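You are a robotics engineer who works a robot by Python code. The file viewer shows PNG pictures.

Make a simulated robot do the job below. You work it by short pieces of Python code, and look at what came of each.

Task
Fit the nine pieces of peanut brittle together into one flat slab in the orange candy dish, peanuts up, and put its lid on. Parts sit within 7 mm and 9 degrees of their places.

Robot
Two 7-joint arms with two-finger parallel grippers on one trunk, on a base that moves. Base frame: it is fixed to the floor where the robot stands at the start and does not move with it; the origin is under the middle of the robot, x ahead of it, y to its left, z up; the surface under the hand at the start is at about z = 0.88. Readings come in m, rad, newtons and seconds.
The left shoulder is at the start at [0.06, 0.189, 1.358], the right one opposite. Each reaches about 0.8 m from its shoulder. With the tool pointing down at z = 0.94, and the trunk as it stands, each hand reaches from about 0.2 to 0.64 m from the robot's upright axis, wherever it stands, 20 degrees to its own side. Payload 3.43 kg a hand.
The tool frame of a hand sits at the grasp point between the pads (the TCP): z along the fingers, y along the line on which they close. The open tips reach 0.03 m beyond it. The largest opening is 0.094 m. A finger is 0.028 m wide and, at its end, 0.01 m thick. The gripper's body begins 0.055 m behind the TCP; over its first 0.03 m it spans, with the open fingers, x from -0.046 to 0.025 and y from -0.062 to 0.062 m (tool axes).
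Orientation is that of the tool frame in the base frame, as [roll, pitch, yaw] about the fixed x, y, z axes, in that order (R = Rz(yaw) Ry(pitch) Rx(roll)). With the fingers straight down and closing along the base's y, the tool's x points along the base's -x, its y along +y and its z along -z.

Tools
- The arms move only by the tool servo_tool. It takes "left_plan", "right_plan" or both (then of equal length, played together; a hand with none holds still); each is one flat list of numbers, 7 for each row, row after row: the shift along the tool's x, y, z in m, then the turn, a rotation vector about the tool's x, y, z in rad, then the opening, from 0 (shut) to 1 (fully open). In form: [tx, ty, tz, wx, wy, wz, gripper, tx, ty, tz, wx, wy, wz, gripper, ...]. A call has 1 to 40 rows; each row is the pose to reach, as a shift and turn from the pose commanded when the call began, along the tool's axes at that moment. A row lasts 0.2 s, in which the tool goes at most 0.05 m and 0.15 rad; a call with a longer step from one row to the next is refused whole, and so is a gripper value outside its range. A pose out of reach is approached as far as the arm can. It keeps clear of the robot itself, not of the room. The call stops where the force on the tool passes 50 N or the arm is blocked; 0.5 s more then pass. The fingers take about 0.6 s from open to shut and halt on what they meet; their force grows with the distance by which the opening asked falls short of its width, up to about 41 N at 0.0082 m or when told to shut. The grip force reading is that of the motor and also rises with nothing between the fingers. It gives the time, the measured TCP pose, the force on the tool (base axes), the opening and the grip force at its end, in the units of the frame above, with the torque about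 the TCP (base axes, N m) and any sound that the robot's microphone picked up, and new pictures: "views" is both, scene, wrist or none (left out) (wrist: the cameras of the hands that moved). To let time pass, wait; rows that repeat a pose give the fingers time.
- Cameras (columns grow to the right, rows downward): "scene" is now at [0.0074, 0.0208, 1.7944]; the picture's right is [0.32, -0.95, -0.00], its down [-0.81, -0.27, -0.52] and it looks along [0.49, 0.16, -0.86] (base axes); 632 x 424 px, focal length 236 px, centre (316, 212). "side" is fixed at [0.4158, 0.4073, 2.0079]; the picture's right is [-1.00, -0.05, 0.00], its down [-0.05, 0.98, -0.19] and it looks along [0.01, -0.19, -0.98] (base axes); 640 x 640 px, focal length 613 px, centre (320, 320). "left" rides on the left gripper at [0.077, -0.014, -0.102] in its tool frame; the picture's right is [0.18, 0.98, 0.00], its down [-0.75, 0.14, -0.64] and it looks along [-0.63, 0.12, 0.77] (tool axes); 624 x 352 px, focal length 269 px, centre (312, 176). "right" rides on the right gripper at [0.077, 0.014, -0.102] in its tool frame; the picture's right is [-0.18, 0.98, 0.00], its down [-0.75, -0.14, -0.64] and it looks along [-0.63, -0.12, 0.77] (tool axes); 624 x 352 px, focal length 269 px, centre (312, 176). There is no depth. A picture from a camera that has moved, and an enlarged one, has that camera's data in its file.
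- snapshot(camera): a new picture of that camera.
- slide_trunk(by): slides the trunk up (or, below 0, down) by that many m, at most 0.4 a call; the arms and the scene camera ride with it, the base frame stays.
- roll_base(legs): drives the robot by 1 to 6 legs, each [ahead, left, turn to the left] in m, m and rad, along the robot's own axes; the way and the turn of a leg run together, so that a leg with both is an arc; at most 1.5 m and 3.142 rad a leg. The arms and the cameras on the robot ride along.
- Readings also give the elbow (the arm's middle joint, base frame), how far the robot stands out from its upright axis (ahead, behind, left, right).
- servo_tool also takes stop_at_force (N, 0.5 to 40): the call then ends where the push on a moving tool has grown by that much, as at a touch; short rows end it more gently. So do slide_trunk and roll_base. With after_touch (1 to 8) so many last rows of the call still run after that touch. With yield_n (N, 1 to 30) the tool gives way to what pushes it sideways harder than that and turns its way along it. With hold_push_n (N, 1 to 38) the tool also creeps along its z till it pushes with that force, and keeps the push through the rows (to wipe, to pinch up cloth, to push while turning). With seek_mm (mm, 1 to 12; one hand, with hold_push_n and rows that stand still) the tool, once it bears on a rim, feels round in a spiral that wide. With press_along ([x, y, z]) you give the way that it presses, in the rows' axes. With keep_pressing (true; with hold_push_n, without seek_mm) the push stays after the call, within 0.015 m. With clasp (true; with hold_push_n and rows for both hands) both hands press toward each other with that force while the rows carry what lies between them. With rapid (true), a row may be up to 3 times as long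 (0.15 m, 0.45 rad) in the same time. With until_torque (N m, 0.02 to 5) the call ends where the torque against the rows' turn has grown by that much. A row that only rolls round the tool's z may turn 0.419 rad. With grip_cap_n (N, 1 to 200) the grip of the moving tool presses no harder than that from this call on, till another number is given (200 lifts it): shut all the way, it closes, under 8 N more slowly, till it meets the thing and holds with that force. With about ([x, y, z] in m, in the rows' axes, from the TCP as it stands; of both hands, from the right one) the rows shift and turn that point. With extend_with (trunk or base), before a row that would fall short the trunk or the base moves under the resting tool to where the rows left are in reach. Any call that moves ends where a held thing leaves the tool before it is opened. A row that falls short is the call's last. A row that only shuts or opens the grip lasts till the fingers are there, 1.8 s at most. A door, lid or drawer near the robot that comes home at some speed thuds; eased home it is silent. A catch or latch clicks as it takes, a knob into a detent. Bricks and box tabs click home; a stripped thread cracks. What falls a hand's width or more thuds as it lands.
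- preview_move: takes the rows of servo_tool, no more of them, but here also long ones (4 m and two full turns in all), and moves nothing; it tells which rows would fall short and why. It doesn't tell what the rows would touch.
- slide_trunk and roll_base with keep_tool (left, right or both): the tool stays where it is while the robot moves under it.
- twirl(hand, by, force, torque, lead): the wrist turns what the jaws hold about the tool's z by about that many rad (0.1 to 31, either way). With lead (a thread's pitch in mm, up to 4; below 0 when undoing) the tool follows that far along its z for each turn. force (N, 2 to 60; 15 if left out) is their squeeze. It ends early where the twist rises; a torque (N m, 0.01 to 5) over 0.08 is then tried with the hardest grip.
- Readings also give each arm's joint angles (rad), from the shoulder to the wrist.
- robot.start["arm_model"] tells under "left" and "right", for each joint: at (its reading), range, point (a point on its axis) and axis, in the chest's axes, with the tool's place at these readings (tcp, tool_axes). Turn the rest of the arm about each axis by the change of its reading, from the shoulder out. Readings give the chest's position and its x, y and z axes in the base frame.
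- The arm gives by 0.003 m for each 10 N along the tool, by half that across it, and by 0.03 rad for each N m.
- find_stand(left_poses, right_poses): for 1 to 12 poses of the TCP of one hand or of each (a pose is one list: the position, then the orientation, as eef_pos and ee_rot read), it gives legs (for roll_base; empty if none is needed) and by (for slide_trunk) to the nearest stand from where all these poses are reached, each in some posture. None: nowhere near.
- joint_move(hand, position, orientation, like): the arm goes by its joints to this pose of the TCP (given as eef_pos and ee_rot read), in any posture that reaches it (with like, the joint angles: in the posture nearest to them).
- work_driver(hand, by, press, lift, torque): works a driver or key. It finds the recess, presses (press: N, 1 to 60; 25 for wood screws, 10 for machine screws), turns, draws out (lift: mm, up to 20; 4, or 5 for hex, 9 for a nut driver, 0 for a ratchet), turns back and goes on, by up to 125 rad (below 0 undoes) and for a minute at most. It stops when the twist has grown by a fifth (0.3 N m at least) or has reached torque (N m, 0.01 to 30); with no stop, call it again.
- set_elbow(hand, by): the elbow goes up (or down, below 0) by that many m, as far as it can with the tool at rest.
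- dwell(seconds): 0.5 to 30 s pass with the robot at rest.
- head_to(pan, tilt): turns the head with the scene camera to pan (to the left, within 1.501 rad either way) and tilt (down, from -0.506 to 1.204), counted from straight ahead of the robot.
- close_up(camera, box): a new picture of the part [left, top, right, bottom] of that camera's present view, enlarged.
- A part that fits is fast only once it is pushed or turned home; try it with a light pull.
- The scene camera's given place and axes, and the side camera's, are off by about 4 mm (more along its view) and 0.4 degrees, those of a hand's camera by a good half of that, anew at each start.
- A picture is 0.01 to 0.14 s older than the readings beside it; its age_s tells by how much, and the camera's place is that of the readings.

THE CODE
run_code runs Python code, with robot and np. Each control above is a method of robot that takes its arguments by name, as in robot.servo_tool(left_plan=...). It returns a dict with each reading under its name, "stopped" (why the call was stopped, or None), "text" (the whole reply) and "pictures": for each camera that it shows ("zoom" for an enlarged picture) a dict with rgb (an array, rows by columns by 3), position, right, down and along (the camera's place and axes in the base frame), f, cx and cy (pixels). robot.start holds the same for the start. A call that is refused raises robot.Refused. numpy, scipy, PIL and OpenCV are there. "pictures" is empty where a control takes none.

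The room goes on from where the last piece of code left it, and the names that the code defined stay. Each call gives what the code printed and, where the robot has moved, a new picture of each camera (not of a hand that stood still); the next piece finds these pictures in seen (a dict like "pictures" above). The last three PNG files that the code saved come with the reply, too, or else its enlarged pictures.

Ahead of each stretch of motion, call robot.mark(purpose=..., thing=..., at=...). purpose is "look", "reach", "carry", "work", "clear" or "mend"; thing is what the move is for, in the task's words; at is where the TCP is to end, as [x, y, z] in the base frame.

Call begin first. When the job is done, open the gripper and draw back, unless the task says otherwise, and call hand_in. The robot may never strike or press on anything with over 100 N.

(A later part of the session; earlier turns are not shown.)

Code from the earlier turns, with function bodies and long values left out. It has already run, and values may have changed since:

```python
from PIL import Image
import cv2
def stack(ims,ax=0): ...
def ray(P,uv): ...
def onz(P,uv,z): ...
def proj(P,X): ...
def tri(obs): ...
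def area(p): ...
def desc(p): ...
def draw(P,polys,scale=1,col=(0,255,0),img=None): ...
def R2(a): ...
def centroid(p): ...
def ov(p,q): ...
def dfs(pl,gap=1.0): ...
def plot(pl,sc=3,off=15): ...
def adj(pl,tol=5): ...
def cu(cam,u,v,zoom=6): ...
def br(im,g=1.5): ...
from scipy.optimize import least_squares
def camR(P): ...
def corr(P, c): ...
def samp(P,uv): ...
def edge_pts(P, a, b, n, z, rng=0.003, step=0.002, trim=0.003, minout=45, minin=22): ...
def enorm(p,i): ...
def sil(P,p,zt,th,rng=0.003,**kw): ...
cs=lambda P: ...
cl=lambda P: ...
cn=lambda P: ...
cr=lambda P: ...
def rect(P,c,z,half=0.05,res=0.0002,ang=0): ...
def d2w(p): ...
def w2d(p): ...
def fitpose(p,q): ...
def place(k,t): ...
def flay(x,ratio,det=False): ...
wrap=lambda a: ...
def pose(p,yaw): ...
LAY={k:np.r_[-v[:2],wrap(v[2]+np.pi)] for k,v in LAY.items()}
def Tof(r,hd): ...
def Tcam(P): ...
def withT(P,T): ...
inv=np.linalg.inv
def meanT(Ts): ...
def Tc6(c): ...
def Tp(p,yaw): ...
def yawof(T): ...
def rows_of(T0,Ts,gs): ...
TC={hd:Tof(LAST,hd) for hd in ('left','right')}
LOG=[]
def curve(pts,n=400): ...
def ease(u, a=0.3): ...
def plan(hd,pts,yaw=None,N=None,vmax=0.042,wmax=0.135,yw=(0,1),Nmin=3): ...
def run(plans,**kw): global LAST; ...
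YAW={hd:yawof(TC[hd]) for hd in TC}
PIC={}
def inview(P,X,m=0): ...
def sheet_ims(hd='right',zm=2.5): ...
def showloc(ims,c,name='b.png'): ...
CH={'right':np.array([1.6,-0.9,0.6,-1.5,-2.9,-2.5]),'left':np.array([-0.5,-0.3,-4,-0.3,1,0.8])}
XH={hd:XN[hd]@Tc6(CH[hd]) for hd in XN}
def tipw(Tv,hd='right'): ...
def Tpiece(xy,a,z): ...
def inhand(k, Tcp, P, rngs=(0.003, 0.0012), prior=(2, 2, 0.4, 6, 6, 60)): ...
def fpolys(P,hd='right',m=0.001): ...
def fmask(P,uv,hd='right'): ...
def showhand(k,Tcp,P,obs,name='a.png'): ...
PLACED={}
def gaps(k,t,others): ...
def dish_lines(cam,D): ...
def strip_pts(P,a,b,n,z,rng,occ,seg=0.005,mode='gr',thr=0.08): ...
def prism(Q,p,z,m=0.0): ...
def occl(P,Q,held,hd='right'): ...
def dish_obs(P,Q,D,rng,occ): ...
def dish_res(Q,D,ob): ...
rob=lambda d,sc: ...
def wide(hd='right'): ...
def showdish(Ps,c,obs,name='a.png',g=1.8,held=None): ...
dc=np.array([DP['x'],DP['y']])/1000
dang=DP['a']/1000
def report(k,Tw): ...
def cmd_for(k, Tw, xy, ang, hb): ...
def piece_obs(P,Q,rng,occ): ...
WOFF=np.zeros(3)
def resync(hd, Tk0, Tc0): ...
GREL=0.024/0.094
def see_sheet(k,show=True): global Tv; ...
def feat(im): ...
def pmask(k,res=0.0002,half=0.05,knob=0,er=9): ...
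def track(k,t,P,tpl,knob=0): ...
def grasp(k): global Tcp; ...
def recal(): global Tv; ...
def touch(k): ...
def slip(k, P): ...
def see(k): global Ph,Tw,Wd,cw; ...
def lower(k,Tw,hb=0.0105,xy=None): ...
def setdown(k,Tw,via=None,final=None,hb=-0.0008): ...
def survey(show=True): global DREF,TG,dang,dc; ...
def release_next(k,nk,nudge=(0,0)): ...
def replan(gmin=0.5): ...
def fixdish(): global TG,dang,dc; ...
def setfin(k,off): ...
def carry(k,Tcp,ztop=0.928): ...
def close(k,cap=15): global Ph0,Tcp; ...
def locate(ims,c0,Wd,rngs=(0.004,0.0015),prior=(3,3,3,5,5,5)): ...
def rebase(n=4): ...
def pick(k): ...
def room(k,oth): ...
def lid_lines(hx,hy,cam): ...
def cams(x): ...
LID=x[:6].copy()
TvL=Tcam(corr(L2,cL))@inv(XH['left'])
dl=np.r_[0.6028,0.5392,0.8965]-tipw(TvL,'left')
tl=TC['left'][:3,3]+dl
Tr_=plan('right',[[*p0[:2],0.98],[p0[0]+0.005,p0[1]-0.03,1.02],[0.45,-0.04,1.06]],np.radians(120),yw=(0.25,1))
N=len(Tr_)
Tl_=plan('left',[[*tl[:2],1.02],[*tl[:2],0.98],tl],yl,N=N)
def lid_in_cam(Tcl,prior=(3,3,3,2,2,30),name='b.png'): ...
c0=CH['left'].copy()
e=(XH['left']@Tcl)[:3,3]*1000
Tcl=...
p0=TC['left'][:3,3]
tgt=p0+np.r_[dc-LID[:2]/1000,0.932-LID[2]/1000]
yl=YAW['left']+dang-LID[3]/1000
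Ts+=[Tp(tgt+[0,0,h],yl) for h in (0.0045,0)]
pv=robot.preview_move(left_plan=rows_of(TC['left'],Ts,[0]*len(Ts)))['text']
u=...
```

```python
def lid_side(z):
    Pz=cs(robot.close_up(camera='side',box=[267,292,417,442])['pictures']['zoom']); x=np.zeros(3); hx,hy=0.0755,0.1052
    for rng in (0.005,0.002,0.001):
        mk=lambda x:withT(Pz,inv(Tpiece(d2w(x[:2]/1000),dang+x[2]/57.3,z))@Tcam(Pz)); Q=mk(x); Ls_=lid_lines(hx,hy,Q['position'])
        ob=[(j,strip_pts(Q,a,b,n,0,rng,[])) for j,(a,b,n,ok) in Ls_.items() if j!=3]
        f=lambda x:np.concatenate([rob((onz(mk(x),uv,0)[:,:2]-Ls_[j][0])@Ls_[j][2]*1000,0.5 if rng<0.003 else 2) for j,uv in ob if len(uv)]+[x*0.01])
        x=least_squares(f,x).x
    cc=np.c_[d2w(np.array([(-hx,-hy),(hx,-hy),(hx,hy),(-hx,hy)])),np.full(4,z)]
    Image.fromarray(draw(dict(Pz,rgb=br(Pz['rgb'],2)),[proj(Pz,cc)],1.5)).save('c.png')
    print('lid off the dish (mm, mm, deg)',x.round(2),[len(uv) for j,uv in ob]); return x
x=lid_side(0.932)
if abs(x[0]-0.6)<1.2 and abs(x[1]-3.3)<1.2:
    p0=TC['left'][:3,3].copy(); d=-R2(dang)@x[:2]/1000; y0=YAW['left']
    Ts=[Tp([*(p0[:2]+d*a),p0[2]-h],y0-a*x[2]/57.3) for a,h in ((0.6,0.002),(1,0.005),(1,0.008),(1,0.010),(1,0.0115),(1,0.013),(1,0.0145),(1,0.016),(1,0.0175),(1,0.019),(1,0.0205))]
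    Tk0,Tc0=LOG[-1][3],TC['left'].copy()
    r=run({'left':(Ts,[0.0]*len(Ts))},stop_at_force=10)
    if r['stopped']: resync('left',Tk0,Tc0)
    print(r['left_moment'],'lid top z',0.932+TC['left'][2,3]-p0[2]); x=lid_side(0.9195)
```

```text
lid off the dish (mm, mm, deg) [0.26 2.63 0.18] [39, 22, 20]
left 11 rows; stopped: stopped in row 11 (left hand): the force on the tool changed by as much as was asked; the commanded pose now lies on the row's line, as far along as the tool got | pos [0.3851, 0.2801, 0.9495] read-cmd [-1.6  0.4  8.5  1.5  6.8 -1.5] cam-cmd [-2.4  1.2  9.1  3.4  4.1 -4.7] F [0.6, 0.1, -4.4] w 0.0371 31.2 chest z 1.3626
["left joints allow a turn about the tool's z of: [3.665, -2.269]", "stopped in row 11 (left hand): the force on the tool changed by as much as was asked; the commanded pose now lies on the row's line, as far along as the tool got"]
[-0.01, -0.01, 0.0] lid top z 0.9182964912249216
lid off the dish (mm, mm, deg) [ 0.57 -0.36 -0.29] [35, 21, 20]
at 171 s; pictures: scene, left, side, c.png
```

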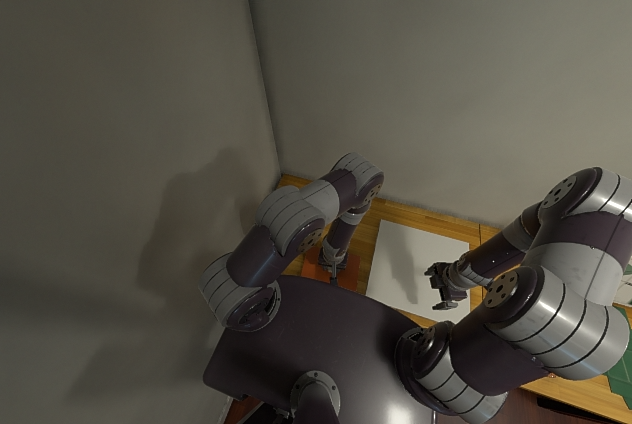

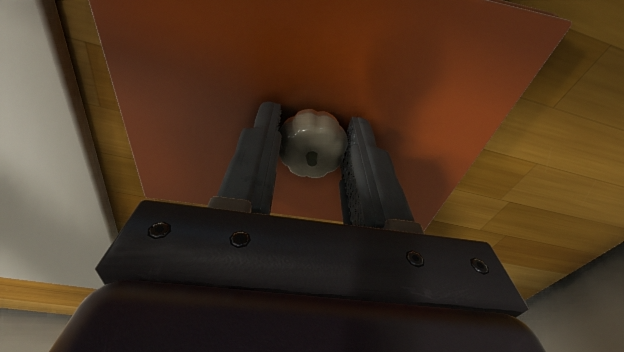

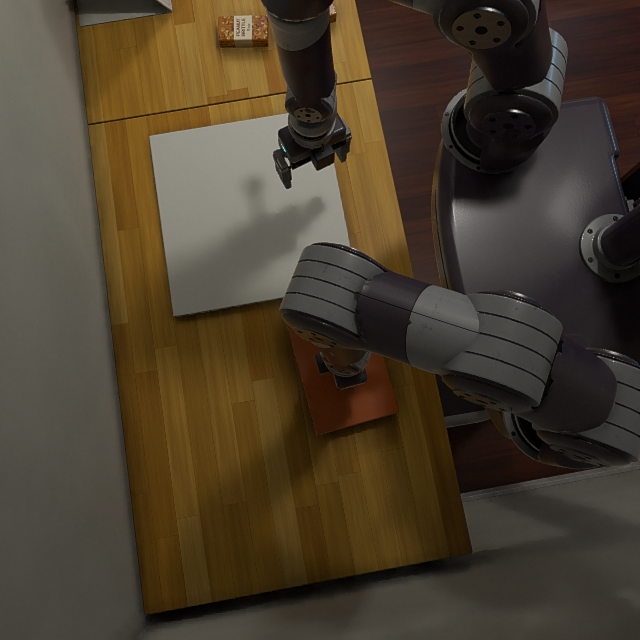

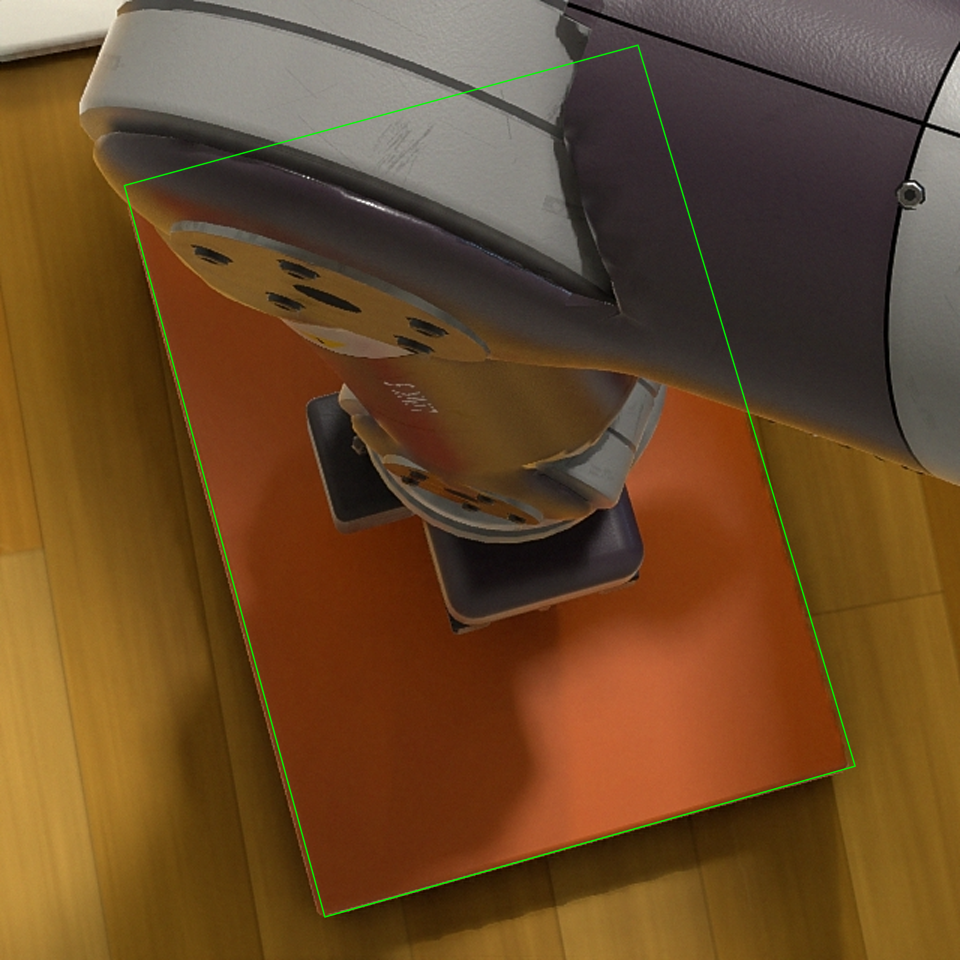

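```python
robot.mark(purpose='work',thing='lid seated on the candy dish',at=[float(v) for v in TC['left'][:3,3]-[0,0,0.003]])
Ts=plan('left',[TC['left'][:3,3]-[0,0,0.0032]],N=2); r=run({'left':(Ts,[0.0]*2)}); print(r['left_moment'])
if r['left_contact_force'][2]>-1.0:
    p0=TC['left'][:3,3].copy(); end=[0.38,0.43,1.16]
    robot.mark(purpose='clear',thing='lid on the candy dish',at=end)
    r=run({'left':([TC['left'].copy()],[0.66])})
    Ts=plan('left',[[*p0[:2],1.04],[p0[0],p0[1]+0.03,1.1],end],YAW['left']); gs=list(np.linspace(0.66,1,len(Ts)))
    pv=robot.preview_move(left_plan=rows_of(TC['left'],Ts,gs))['text']; print(pv)
    if pv.startswith('every') and r['left_width']>0.055:
        r=run({'left':(Ts,gs)}); x=lid_side(0.919)
        u,v=proj(robot.snapshot(camera='scene')['pictures']['scene'],np.r_[dc,0.92]); Sf=cu('scene',u,v,8)
        Rf=cu('right',285,205,4.5)
        Image.fromarray(br(stack([Sf['rgb'],Rf['rgb']],1),1.7)).save('a.png')
```

```text
left 2 rows; stopped: None | pos [0.3846, 0.2796, 0.9494] read-cmd [-3.  -0.9  4.8 -0.   5.2 -3.5] cam-cmd [-3.3 -0.5  4.3  2.6  2.7 -3.9] F [-0.2, -0.3, 5.7] w 0.0371 30.4 chest z 1.3611
["left joints allow a turn about the tool's z of: [3.665, -2.269]"]
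[-0.26, -0.04, -0.04]
left 1 rows; stopped: None | pos [0.3841, 0.2803, 0.9495] read-cmd [-3.5 -0.2  4.9  0.9  8.7 -1.5] cam-cmd [-2.3 -0.6  4.3  1.9  4.3 -1.6] F [-0.6, 0.5, 0.3] w 0.0622 0.1 chest z 1.361
["left joints allow a turn about the tool's z of: [3.665, -2.269]"]
every row is in reach
left 9 rows; stopped: None | pos [0.3767, 0.4305, 1.1613] read-cmd [-3.3  0.5  1.3 -1.8  0.5 -3.5] cam-cmd [-1.3  0.5  2.3  0.7  0.2 -4.5] F [-0.2, -0.2, 0.3] w 0.0941 0.1 chest z 1.361
["left joints allow a turn about the tool's z of: [2.967, -2.967]"]
lid off the dish (mm, mm, deg) [ 0.51 -0.71 -0.43] [25, 14, 30]
at 175 s; pictures: scene, left, side, c.png, a.png
```

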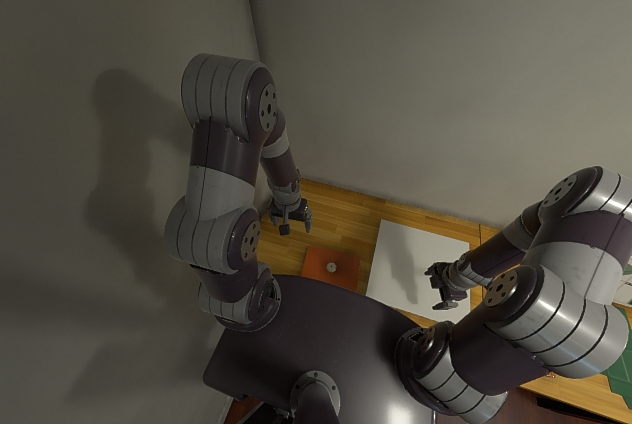

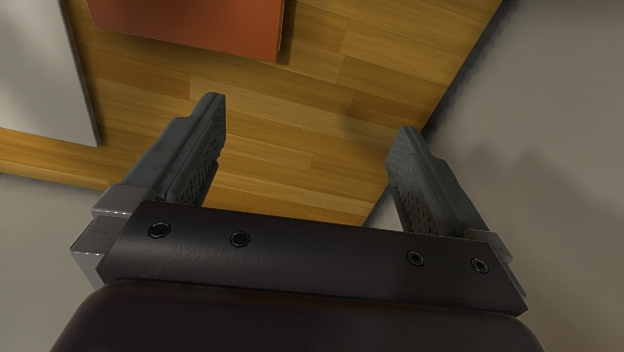

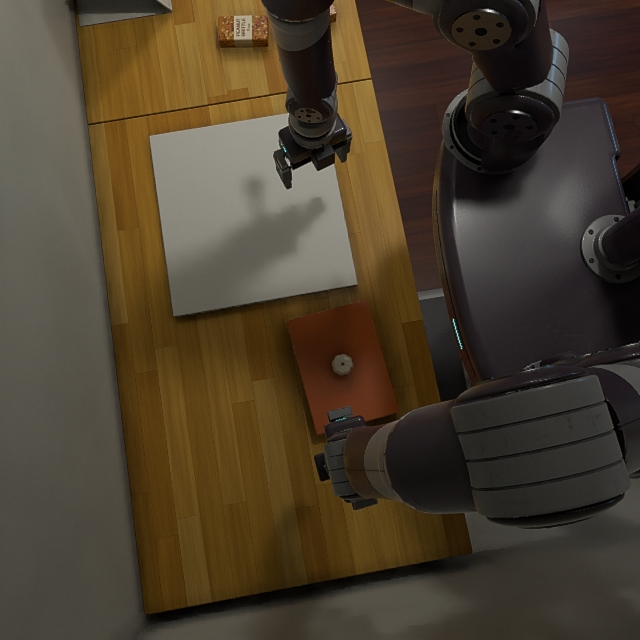

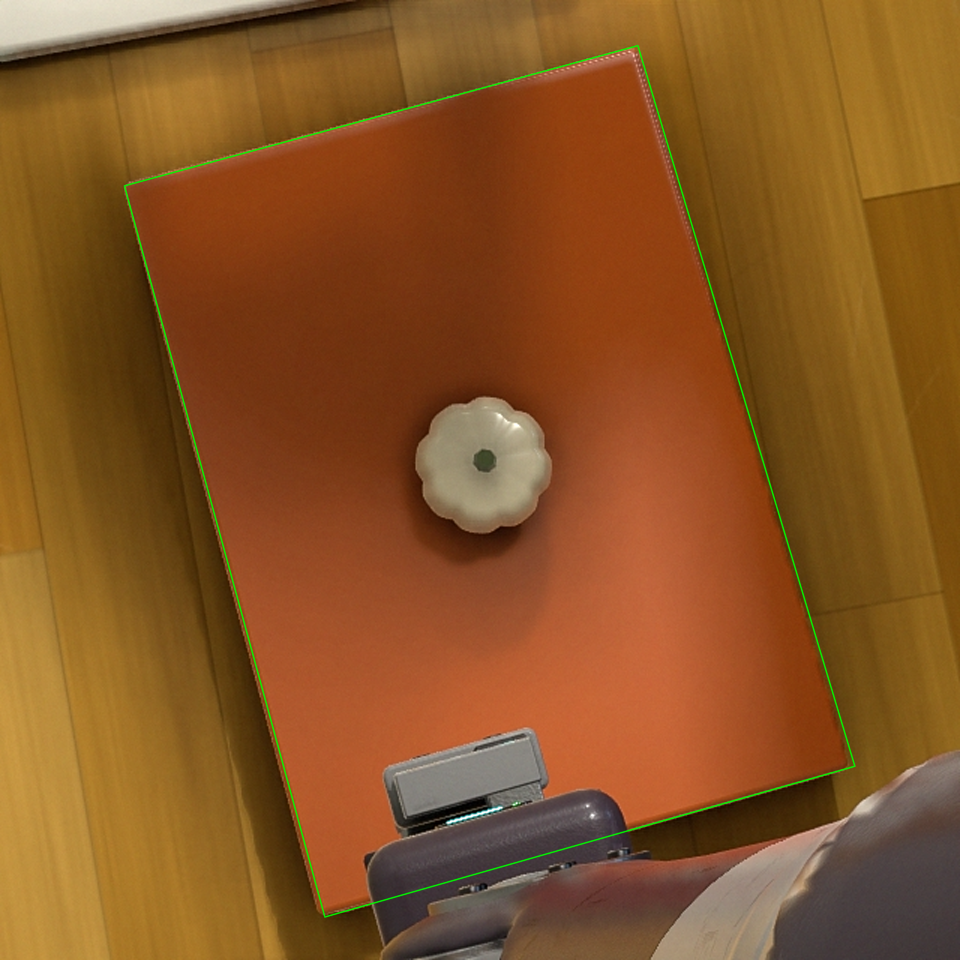

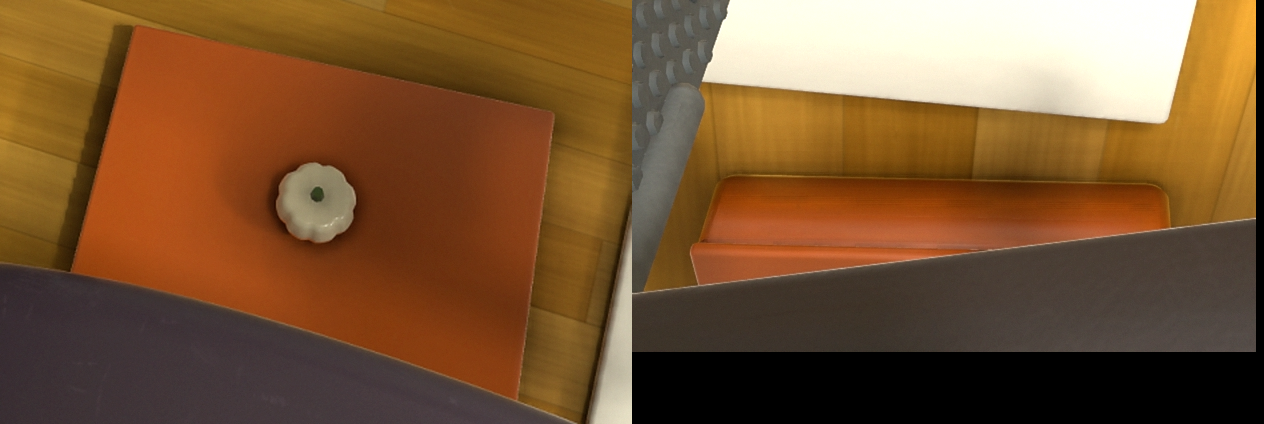

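Request:
hand_in()

```text
Handed in.
```

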